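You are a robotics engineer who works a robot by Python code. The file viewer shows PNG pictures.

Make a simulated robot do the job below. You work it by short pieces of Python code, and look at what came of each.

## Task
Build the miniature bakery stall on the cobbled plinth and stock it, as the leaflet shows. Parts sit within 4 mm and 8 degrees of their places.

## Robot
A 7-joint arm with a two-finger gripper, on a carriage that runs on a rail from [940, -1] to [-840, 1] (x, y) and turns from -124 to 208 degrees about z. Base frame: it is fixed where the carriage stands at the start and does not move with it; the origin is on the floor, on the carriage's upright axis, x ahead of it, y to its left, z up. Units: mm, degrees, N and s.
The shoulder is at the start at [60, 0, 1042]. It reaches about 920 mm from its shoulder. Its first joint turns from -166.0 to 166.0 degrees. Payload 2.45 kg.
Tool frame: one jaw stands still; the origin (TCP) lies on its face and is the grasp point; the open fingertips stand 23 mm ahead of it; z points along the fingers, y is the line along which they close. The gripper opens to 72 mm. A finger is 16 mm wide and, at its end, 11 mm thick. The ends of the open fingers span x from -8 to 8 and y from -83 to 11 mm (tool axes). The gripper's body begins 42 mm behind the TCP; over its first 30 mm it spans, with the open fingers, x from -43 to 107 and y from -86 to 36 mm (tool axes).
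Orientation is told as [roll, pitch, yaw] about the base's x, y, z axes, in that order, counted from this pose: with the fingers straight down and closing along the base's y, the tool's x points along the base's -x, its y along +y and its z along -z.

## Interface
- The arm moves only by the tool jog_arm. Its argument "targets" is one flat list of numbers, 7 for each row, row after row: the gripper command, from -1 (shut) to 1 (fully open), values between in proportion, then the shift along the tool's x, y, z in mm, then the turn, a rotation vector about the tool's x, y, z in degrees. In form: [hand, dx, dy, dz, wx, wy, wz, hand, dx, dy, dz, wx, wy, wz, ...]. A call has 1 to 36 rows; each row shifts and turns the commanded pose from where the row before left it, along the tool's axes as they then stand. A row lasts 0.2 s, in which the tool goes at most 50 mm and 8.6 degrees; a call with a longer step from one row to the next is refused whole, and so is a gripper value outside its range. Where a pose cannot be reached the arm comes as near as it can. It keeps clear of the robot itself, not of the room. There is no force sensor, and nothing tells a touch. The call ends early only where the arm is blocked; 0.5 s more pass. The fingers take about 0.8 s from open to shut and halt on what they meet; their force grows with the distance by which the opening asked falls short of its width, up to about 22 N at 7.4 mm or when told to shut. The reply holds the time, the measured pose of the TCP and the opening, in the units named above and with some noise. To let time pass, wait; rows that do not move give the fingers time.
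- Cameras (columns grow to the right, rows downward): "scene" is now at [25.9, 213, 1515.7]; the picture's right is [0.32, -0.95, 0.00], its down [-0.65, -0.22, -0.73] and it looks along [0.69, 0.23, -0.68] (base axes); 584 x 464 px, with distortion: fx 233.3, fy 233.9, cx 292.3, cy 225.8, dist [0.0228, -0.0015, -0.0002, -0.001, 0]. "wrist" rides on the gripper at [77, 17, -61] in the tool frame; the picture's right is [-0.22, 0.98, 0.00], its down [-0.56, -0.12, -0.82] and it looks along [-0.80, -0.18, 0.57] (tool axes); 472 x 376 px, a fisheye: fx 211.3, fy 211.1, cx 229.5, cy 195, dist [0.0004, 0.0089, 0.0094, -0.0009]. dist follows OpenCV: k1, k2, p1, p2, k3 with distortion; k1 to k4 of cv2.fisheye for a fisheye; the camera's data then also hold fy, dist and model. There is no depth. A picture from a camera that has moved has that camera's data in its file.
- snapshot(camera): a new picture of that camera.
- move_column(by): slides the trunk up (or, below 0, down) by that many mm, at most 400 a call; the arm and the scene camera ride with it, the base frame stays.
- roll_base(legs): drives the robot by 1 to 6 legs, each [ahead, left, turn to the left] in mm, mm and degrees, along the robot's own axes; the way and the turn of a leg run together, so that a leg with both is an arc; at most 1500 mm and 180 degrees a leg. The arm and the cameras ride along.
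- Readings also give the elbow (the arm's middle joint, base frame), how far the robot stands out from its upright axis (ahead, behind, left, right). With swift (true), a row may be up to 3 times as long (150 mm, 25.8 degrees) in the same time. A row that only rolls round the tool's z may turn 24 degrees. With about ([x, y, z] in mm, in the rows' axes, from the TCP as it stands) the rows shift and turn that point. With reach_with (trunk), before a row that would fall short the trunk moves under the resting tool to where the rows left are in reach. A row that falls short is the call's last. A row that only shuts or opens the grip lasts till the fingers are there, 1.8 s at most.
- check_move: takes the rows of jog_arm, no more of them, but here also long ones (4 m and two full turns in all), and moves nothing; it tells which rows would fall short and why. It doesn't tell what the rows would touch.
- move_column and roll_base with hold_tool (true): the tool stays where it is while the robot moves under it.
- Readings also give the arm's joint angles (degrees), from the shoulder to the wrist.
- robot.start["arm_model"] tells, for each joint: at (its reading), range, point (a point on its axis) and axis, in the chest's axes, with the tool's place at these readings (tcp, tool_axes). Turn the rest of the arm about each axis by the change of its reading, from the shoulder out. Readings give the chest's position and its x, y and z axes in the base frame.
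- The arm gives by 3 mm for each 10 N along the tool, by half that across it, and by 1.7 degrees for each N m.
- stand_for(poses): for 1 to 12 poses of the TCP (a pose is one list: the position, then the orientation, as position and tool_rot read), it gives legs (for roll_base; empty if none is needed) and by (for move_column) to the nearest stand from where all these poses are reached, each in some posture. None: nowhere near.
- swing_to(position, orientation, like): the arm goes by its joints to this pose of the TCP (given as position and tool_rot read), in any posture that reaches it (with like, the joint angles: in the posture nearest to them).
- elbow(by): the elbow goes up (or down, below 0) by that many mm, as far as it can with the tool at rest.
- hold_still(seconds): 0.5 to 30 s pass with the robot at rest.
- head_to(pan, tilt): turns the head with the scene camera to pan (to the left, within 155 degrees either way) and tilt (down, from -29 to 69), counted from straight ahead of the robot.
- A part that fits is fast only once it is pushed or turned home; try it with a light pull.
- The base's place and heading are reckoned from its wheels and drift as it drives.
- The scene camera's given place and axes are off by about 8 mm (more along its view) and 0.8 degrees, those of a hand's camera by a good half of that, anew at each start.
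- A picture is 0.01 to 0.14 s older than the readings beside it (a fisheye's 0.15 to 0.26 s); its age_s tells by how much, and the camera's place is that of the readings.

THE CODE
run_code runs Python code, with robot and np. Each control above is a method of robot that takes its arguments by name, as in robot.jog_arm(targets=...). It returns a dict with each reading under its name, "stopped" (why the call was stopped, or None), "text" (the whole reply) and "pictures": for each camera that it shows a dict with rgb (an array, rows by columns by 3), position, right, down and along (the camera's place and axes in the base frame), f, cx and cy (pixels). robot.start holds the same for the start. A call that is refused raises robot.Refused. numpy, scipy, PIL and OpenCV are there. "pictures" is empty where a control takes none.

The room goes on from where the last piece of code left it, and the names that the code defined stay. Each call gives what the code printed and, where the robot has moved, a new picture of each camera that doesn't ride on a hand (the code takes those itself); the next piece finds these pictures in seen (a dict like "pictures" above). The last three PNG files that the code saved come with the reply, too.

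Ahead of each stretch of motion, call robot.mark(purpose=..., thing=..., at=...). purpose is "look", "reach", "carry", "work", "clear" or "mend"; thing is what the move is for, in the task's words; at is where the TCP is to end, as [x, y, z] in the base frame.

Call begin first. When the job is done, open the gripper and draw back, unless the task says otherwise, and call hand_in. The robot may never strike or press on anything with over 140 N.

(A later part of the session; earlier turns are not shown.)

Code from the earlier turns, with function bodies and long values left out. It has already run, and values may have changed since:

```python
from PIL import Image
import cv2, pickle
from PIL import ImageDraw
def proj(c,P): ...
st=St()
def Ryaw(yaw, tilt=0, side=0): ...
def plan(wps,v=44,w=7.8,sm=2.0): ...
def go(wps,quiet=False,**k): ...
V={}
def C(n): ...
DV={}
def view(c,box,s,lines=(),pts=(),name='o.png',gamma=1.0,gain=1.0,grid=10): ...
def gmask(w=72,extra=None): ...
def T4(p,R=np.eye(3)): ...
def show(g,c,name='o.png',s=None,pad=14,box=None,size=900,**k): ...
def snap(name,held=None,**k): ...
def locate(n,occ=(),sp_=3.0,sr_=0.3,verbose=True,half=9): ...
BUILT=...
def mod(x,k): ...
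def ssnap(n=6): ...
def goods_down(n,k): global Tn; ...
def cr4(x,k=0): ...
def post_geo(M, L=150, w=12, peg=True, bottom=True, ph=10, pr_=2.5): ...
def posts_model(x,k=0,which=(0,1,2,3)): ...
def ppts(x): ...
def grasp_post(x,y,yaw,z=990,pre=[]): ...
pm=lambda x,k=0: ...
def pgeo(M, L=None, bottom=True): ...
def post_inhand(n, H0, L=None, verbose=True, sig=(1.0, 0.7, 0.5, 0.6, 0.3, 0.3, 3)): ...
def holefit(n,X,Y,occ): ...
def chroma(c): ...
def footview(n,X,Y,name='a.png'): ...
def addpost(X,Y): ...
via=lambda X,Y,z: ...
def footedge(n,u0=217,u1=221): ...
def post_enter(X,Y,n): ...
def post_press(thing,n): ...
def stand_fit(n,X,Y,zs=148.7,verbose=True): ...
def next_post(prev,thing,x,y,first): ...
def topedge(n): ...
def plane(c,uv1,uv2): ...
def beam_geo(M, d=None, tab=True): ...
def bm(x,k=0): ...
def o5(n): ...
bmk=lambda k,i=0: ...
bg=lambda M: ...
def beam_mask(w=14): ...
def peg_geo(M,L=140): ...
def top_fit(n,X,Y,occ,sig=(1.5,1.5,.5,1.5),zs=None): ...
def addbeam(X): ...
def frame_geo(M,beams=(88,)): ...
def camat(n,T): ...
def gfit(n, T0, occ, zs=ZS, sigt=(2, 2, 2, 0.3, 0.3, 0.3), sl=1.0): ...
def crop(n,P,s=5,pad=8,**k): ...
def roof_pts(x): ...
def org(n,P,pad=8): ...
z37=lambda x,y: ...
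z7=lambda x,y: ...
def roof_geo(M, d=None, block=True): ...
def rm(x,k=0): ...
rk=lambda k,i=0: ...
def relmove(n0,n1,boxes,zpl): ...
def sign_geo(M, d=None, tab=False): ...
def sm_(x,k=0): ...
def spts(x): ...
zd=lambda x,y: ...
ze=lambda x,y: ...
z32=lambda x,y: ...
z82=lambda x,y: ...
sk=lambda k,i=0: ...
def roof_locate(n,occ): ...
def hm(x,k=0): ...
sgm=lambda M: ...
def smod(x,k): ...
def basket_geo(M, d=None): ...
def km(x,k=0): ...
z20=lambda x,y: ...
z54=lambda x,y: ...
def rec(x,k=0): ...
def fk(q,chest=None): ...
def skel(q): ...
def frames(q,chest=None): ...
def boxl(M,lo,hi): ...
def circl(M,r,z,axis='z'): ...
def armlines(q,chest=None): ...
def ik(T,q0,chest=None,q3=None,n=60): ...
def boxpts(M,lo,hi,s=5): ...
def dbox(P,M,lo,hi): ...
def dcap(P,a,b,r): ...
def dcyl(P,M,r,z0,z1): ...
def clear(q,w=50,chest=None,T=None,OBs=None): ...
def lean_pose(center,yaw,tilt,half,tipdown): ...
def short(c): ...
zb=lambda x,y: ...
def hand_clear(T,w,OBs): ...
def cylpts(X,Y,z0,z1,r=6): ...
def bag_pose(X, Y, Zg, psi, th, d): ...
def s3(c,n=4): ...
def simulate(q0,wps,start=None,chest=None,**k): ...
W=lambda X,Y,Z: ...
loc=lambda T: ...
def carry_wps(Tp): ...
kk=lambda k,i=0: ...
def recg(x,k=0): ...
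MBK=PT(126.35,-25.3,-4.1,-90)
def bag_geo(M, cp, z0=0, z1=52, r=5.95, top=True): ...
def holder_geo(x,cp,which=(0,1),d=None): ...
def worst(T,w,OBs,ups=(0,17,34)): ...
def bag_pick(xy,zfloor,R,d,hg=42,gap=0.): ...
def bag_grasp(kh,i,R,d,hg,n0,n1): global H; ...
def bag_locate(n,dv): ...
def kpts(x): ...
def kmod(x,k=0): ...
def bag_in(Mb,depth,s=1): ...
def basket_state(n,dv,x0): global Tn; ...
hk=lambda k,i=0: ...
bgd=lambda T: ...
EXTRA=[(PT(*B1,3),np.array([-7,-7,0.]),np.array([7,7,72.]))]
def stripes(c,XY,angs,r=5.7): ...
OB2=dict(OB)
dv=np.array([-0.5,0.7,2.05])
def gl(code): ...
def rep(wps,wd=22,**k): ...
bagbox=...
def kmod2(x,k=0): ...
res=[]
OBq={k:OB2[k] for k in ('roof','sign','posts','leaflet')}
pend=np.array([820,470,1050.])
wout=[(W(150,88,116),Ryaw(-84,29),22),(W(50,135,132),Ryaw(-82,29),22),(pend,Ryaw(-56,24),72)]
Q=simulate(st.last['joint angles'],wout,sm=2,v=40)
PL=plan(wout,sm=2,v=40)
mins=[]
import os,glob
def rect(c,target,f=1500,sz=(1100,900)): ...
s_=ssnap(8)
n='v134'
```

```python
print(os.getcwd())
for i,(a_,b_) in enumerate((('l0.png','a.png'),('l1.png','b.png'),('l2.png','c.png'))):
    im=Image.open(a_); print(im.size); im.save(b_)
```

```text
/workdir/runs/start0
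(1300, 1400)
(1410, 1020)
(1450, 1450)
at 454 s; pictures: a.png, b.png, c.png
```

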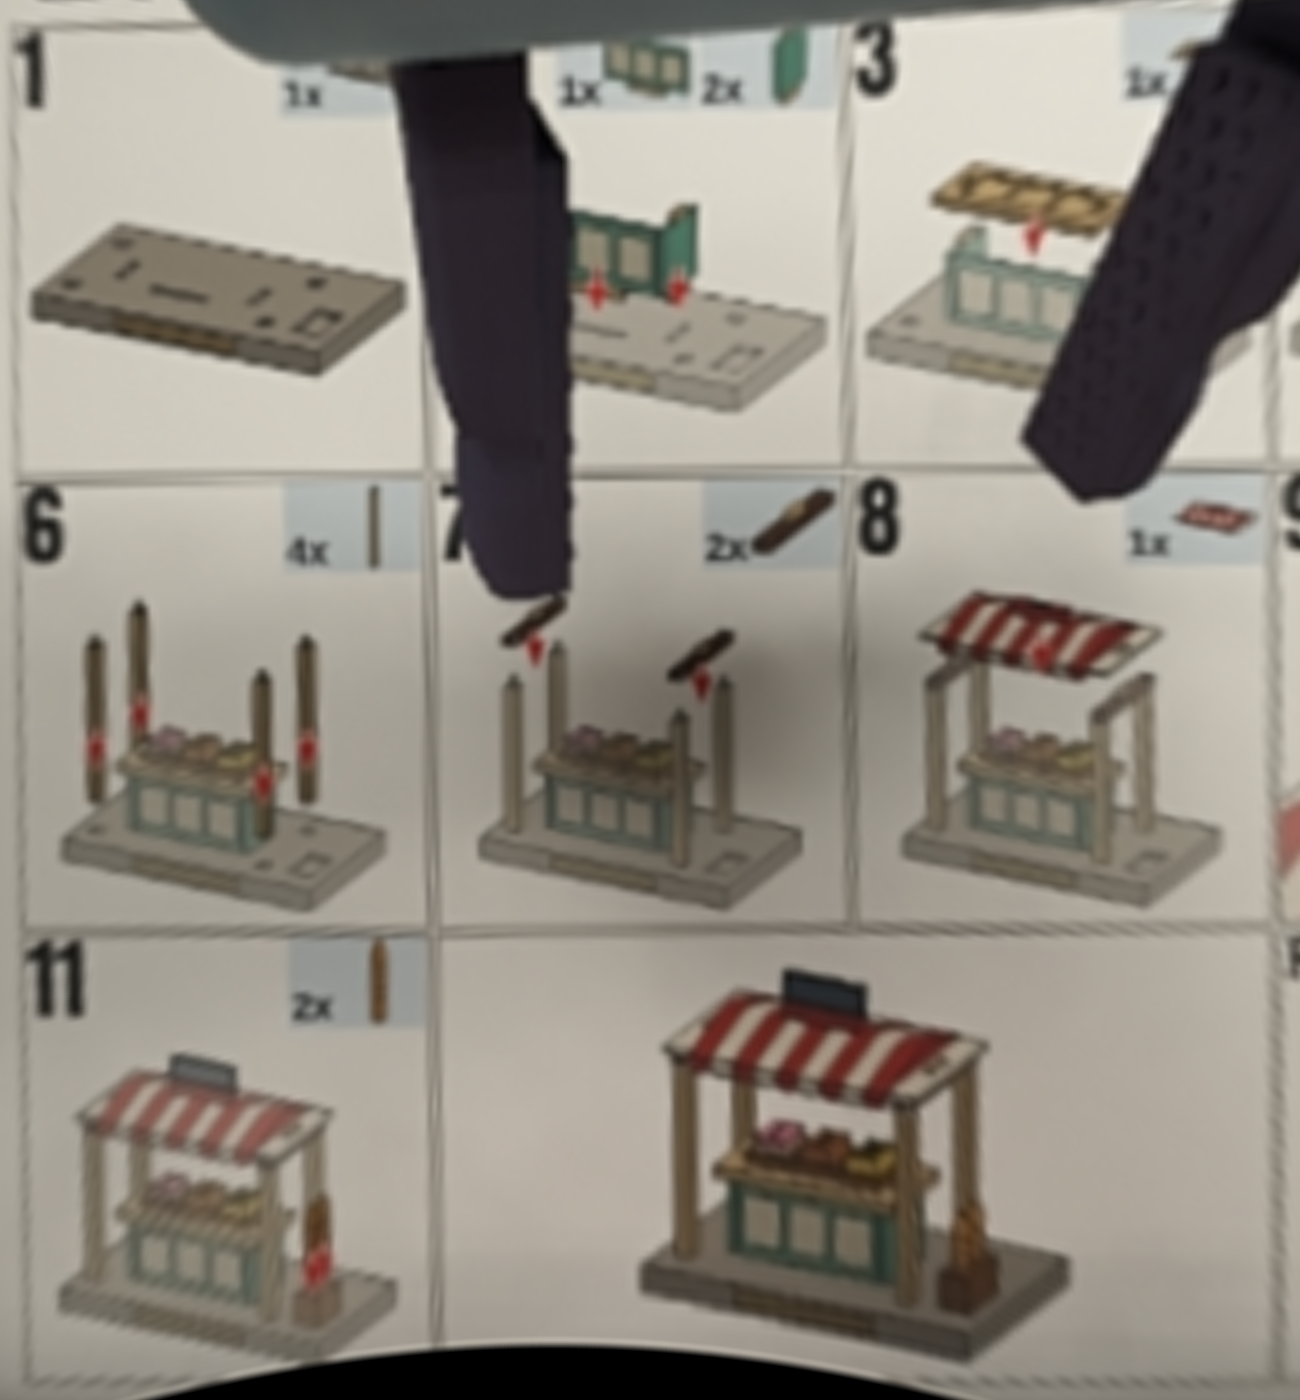

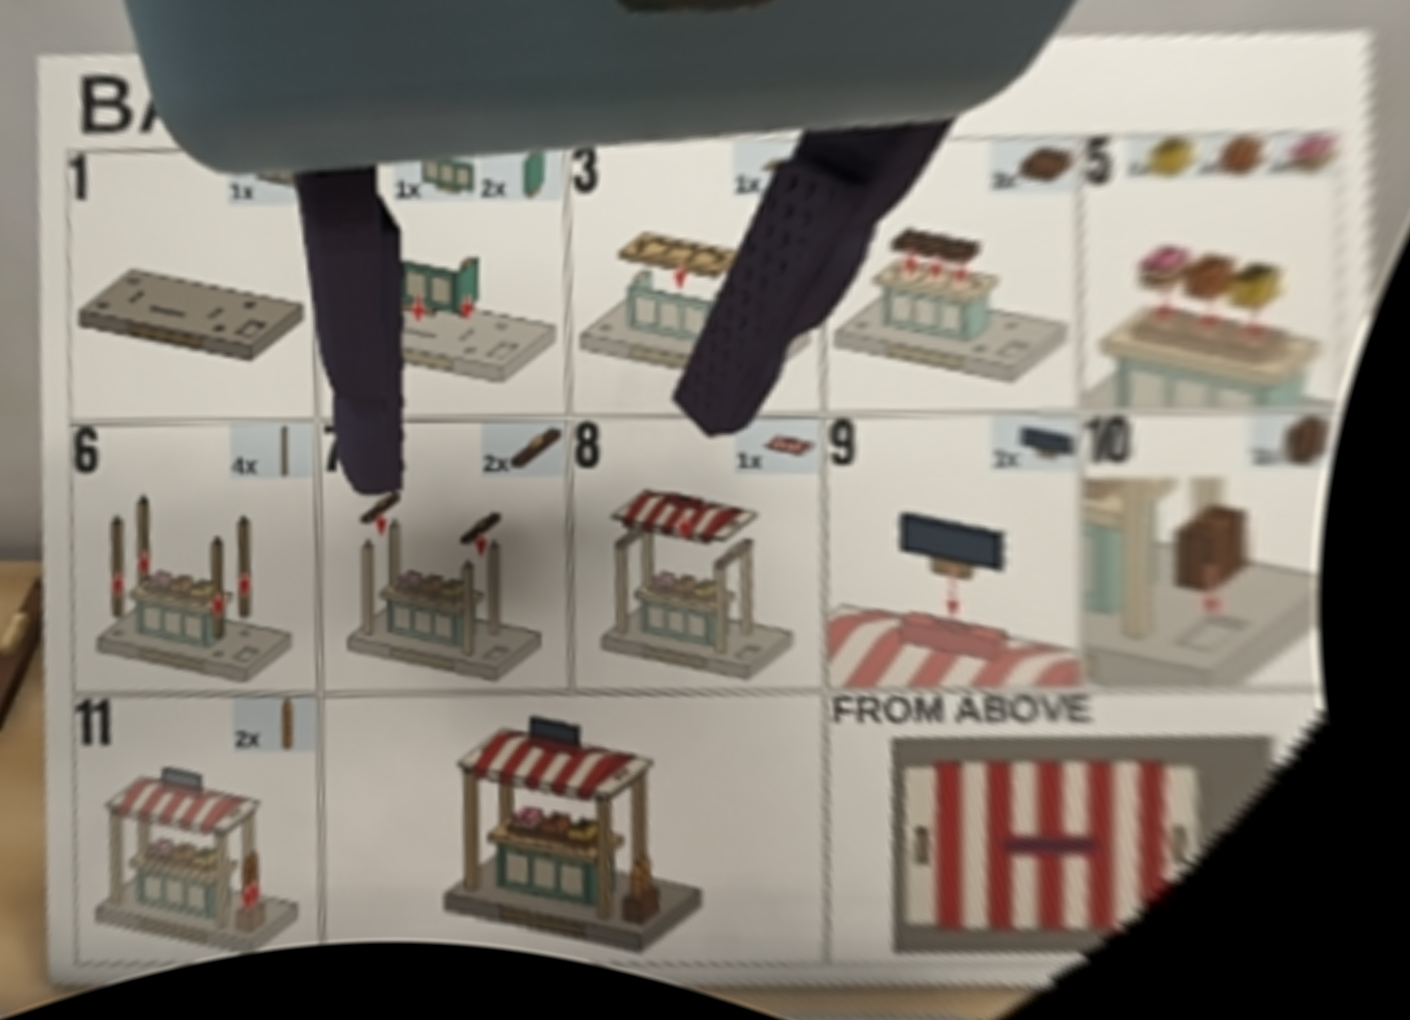

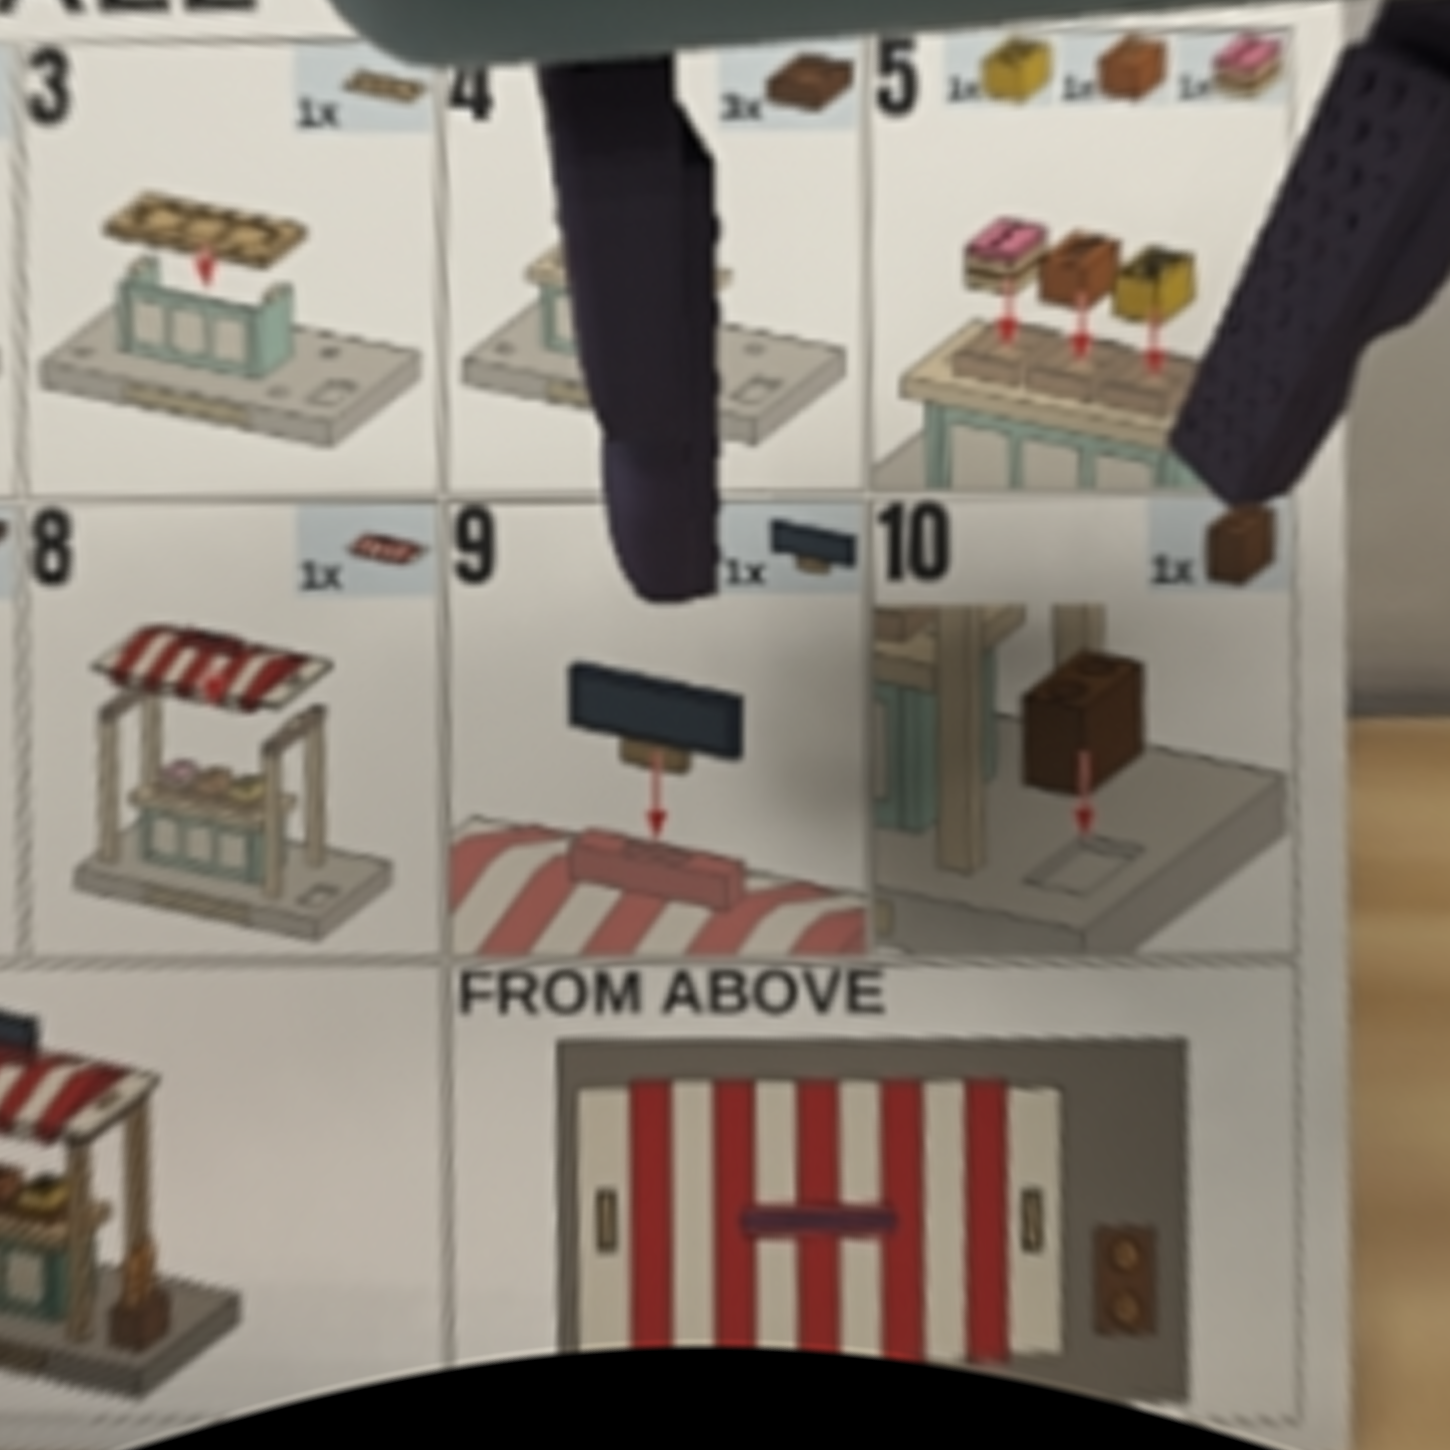

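```python
cands=[k for k in globals() if 'SG' in k.upper() or 'SIGN' in k.upper()]
print(cands)
ims=[]
for k,c_ in V.items():
    try:
        rgb=np.asarray(c_['rgb'],np.float32)
    except Exception as e: continue
    r_,g_,b_=rgb[...,0],rgb[...,1],rgb[...,2]
    m=((b_>1.45*r_+4)&(b_>1.15*g_)&(g_>r_)&(b_>25)).astype(np.uint8)
    nl,lab,stt,cen=cv2.connectedComponentsWithStats(cv2.morphologyEx(m,cv2.MORPH_CLOSE,np.ones((5,5),np.uint8)))
    if nl<2: continue
    j=1+stt[1:,4].argmax()
    if stt[j,4]<120: continue
    print(k,stt[j].tolist(),np.round(c_['position']).tolist())
    cx_,cy_=cen[j]; hw=max(stt[j,2],stt[j,3])*0.7+8
    im=Image.fromarray(np.clip(255*(np.clip(rgb,0,255)/255)**.6,0,255).astype(np.uint8)).crop((int(cx_-hw),int(cy_-hw),int(cx_+hw),int(cy_+hw))).resize((200,200),Image.BICUBIC)
    ImageDraw.Draw(im).text((2,2),k,fill=(255,255,0)); ims.append(im)
nc=7; sheet=Image.new('RGB',(200*nc,200*max(1,-(-len(ims)//nc))))
for i,im in enumerate(ims): sheet.paste(im,(200*(i%nc),200*(i//nc)))
sheet.save('a.png')
```

```text
['sign_geo', 'sgm', 'SIGN']
v20 [355, 149, 49, 20, 457] [611.0, 347.0, 1026.0]
v27 [319, 151, 55, 22, 559] [567.0, 348.0, 1026.0]
v32 [300, 159, 9, 60, 281] [330.0, 479.0, 1026.0]
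v33 [309, 203, 15, 54, 308] [319.0, 483.0, 940.0]
v37 [409, 79, 46, 78, 1190] [387.0, 377.0, 983.0]
v41 [149, 241, 41, 13, 282] [366.0, 236.0, 983.0]
v51 [45, 203, 32, 16, 188] [223.0, 357.0, 986.0]
v57 [318, 205, 49, 29, 420] [466.0, 266.0, 989.0]
v59 [292, 209, 50, 29, 448] [435.0, 279.0, 987.0]
v66 [148, 228, 26, 25, 171] [650.0, 309.0, 987.0]
v72 [174, 14, 85, 23, 450] [455.0, 495.0, 1051.0]
v78 [123, 28, 73, 31, 337] [409.0, 495.0, 1051.0]
v82 [83, 45, 63, 36, 272] [363.0, 494.0, 1051.0]
v86 [54, 64, 52, 36, 257] [317.0, 494.0, 1051.0]
v90 [261, 199, 47, 25, 553] [475.0, 348.0, 973.0]
v91 [265, 232, 51, 28, 690] [477.0, 347.0, 938.0]
v105 [200, 80, 26, 79, 560] [393.0, 538.0, 987.0]
v106 [202, 103, 24, 72, 708] [394.0, 535.0, 956.0]
v108 [136, 119, 89, 40, 1354] [419.0, 439.0, 983.0]
v109 [125, 155, 101, 44, 1850] [421.0, 439.0, 950.0]
v110 [125, 151, 101, 48, 2119] [421.0, 439.0, 958.0]
v111 [125, 151, 101, 49, 2147] [988.0, 497.0, 1168.0]
v112 [125, 152, 101, 48, 2119] [986.0, 498.0, 1155.0]
v113 [125, 152, 101, 48, 2097] [986.0, 498.0, 1146.0]
v134 [362, 207, 45, 20, 273] [781.0, 558.0, 1075.0]
at 454 s; pictures: a.png
```

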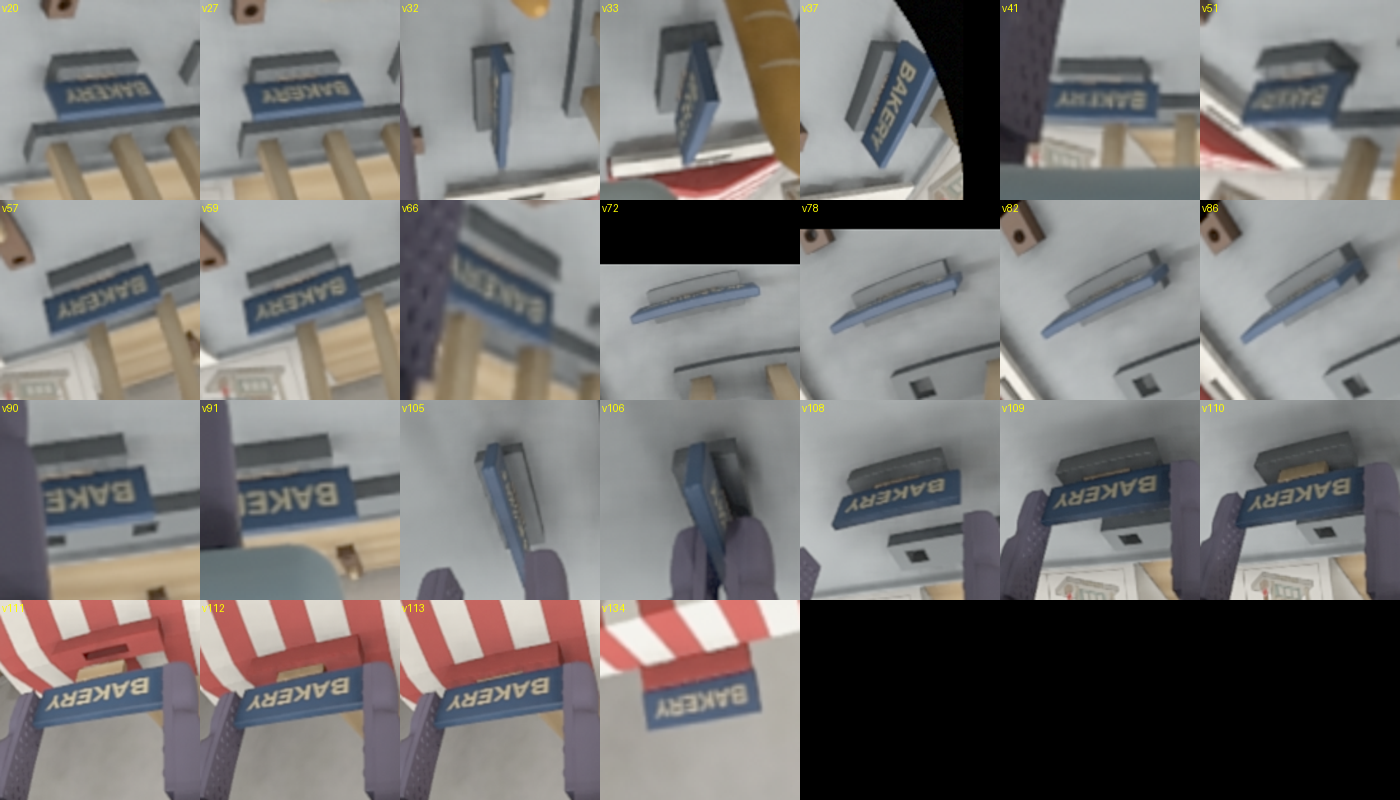

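Request:
hand_in()

```text
Handed in.
```

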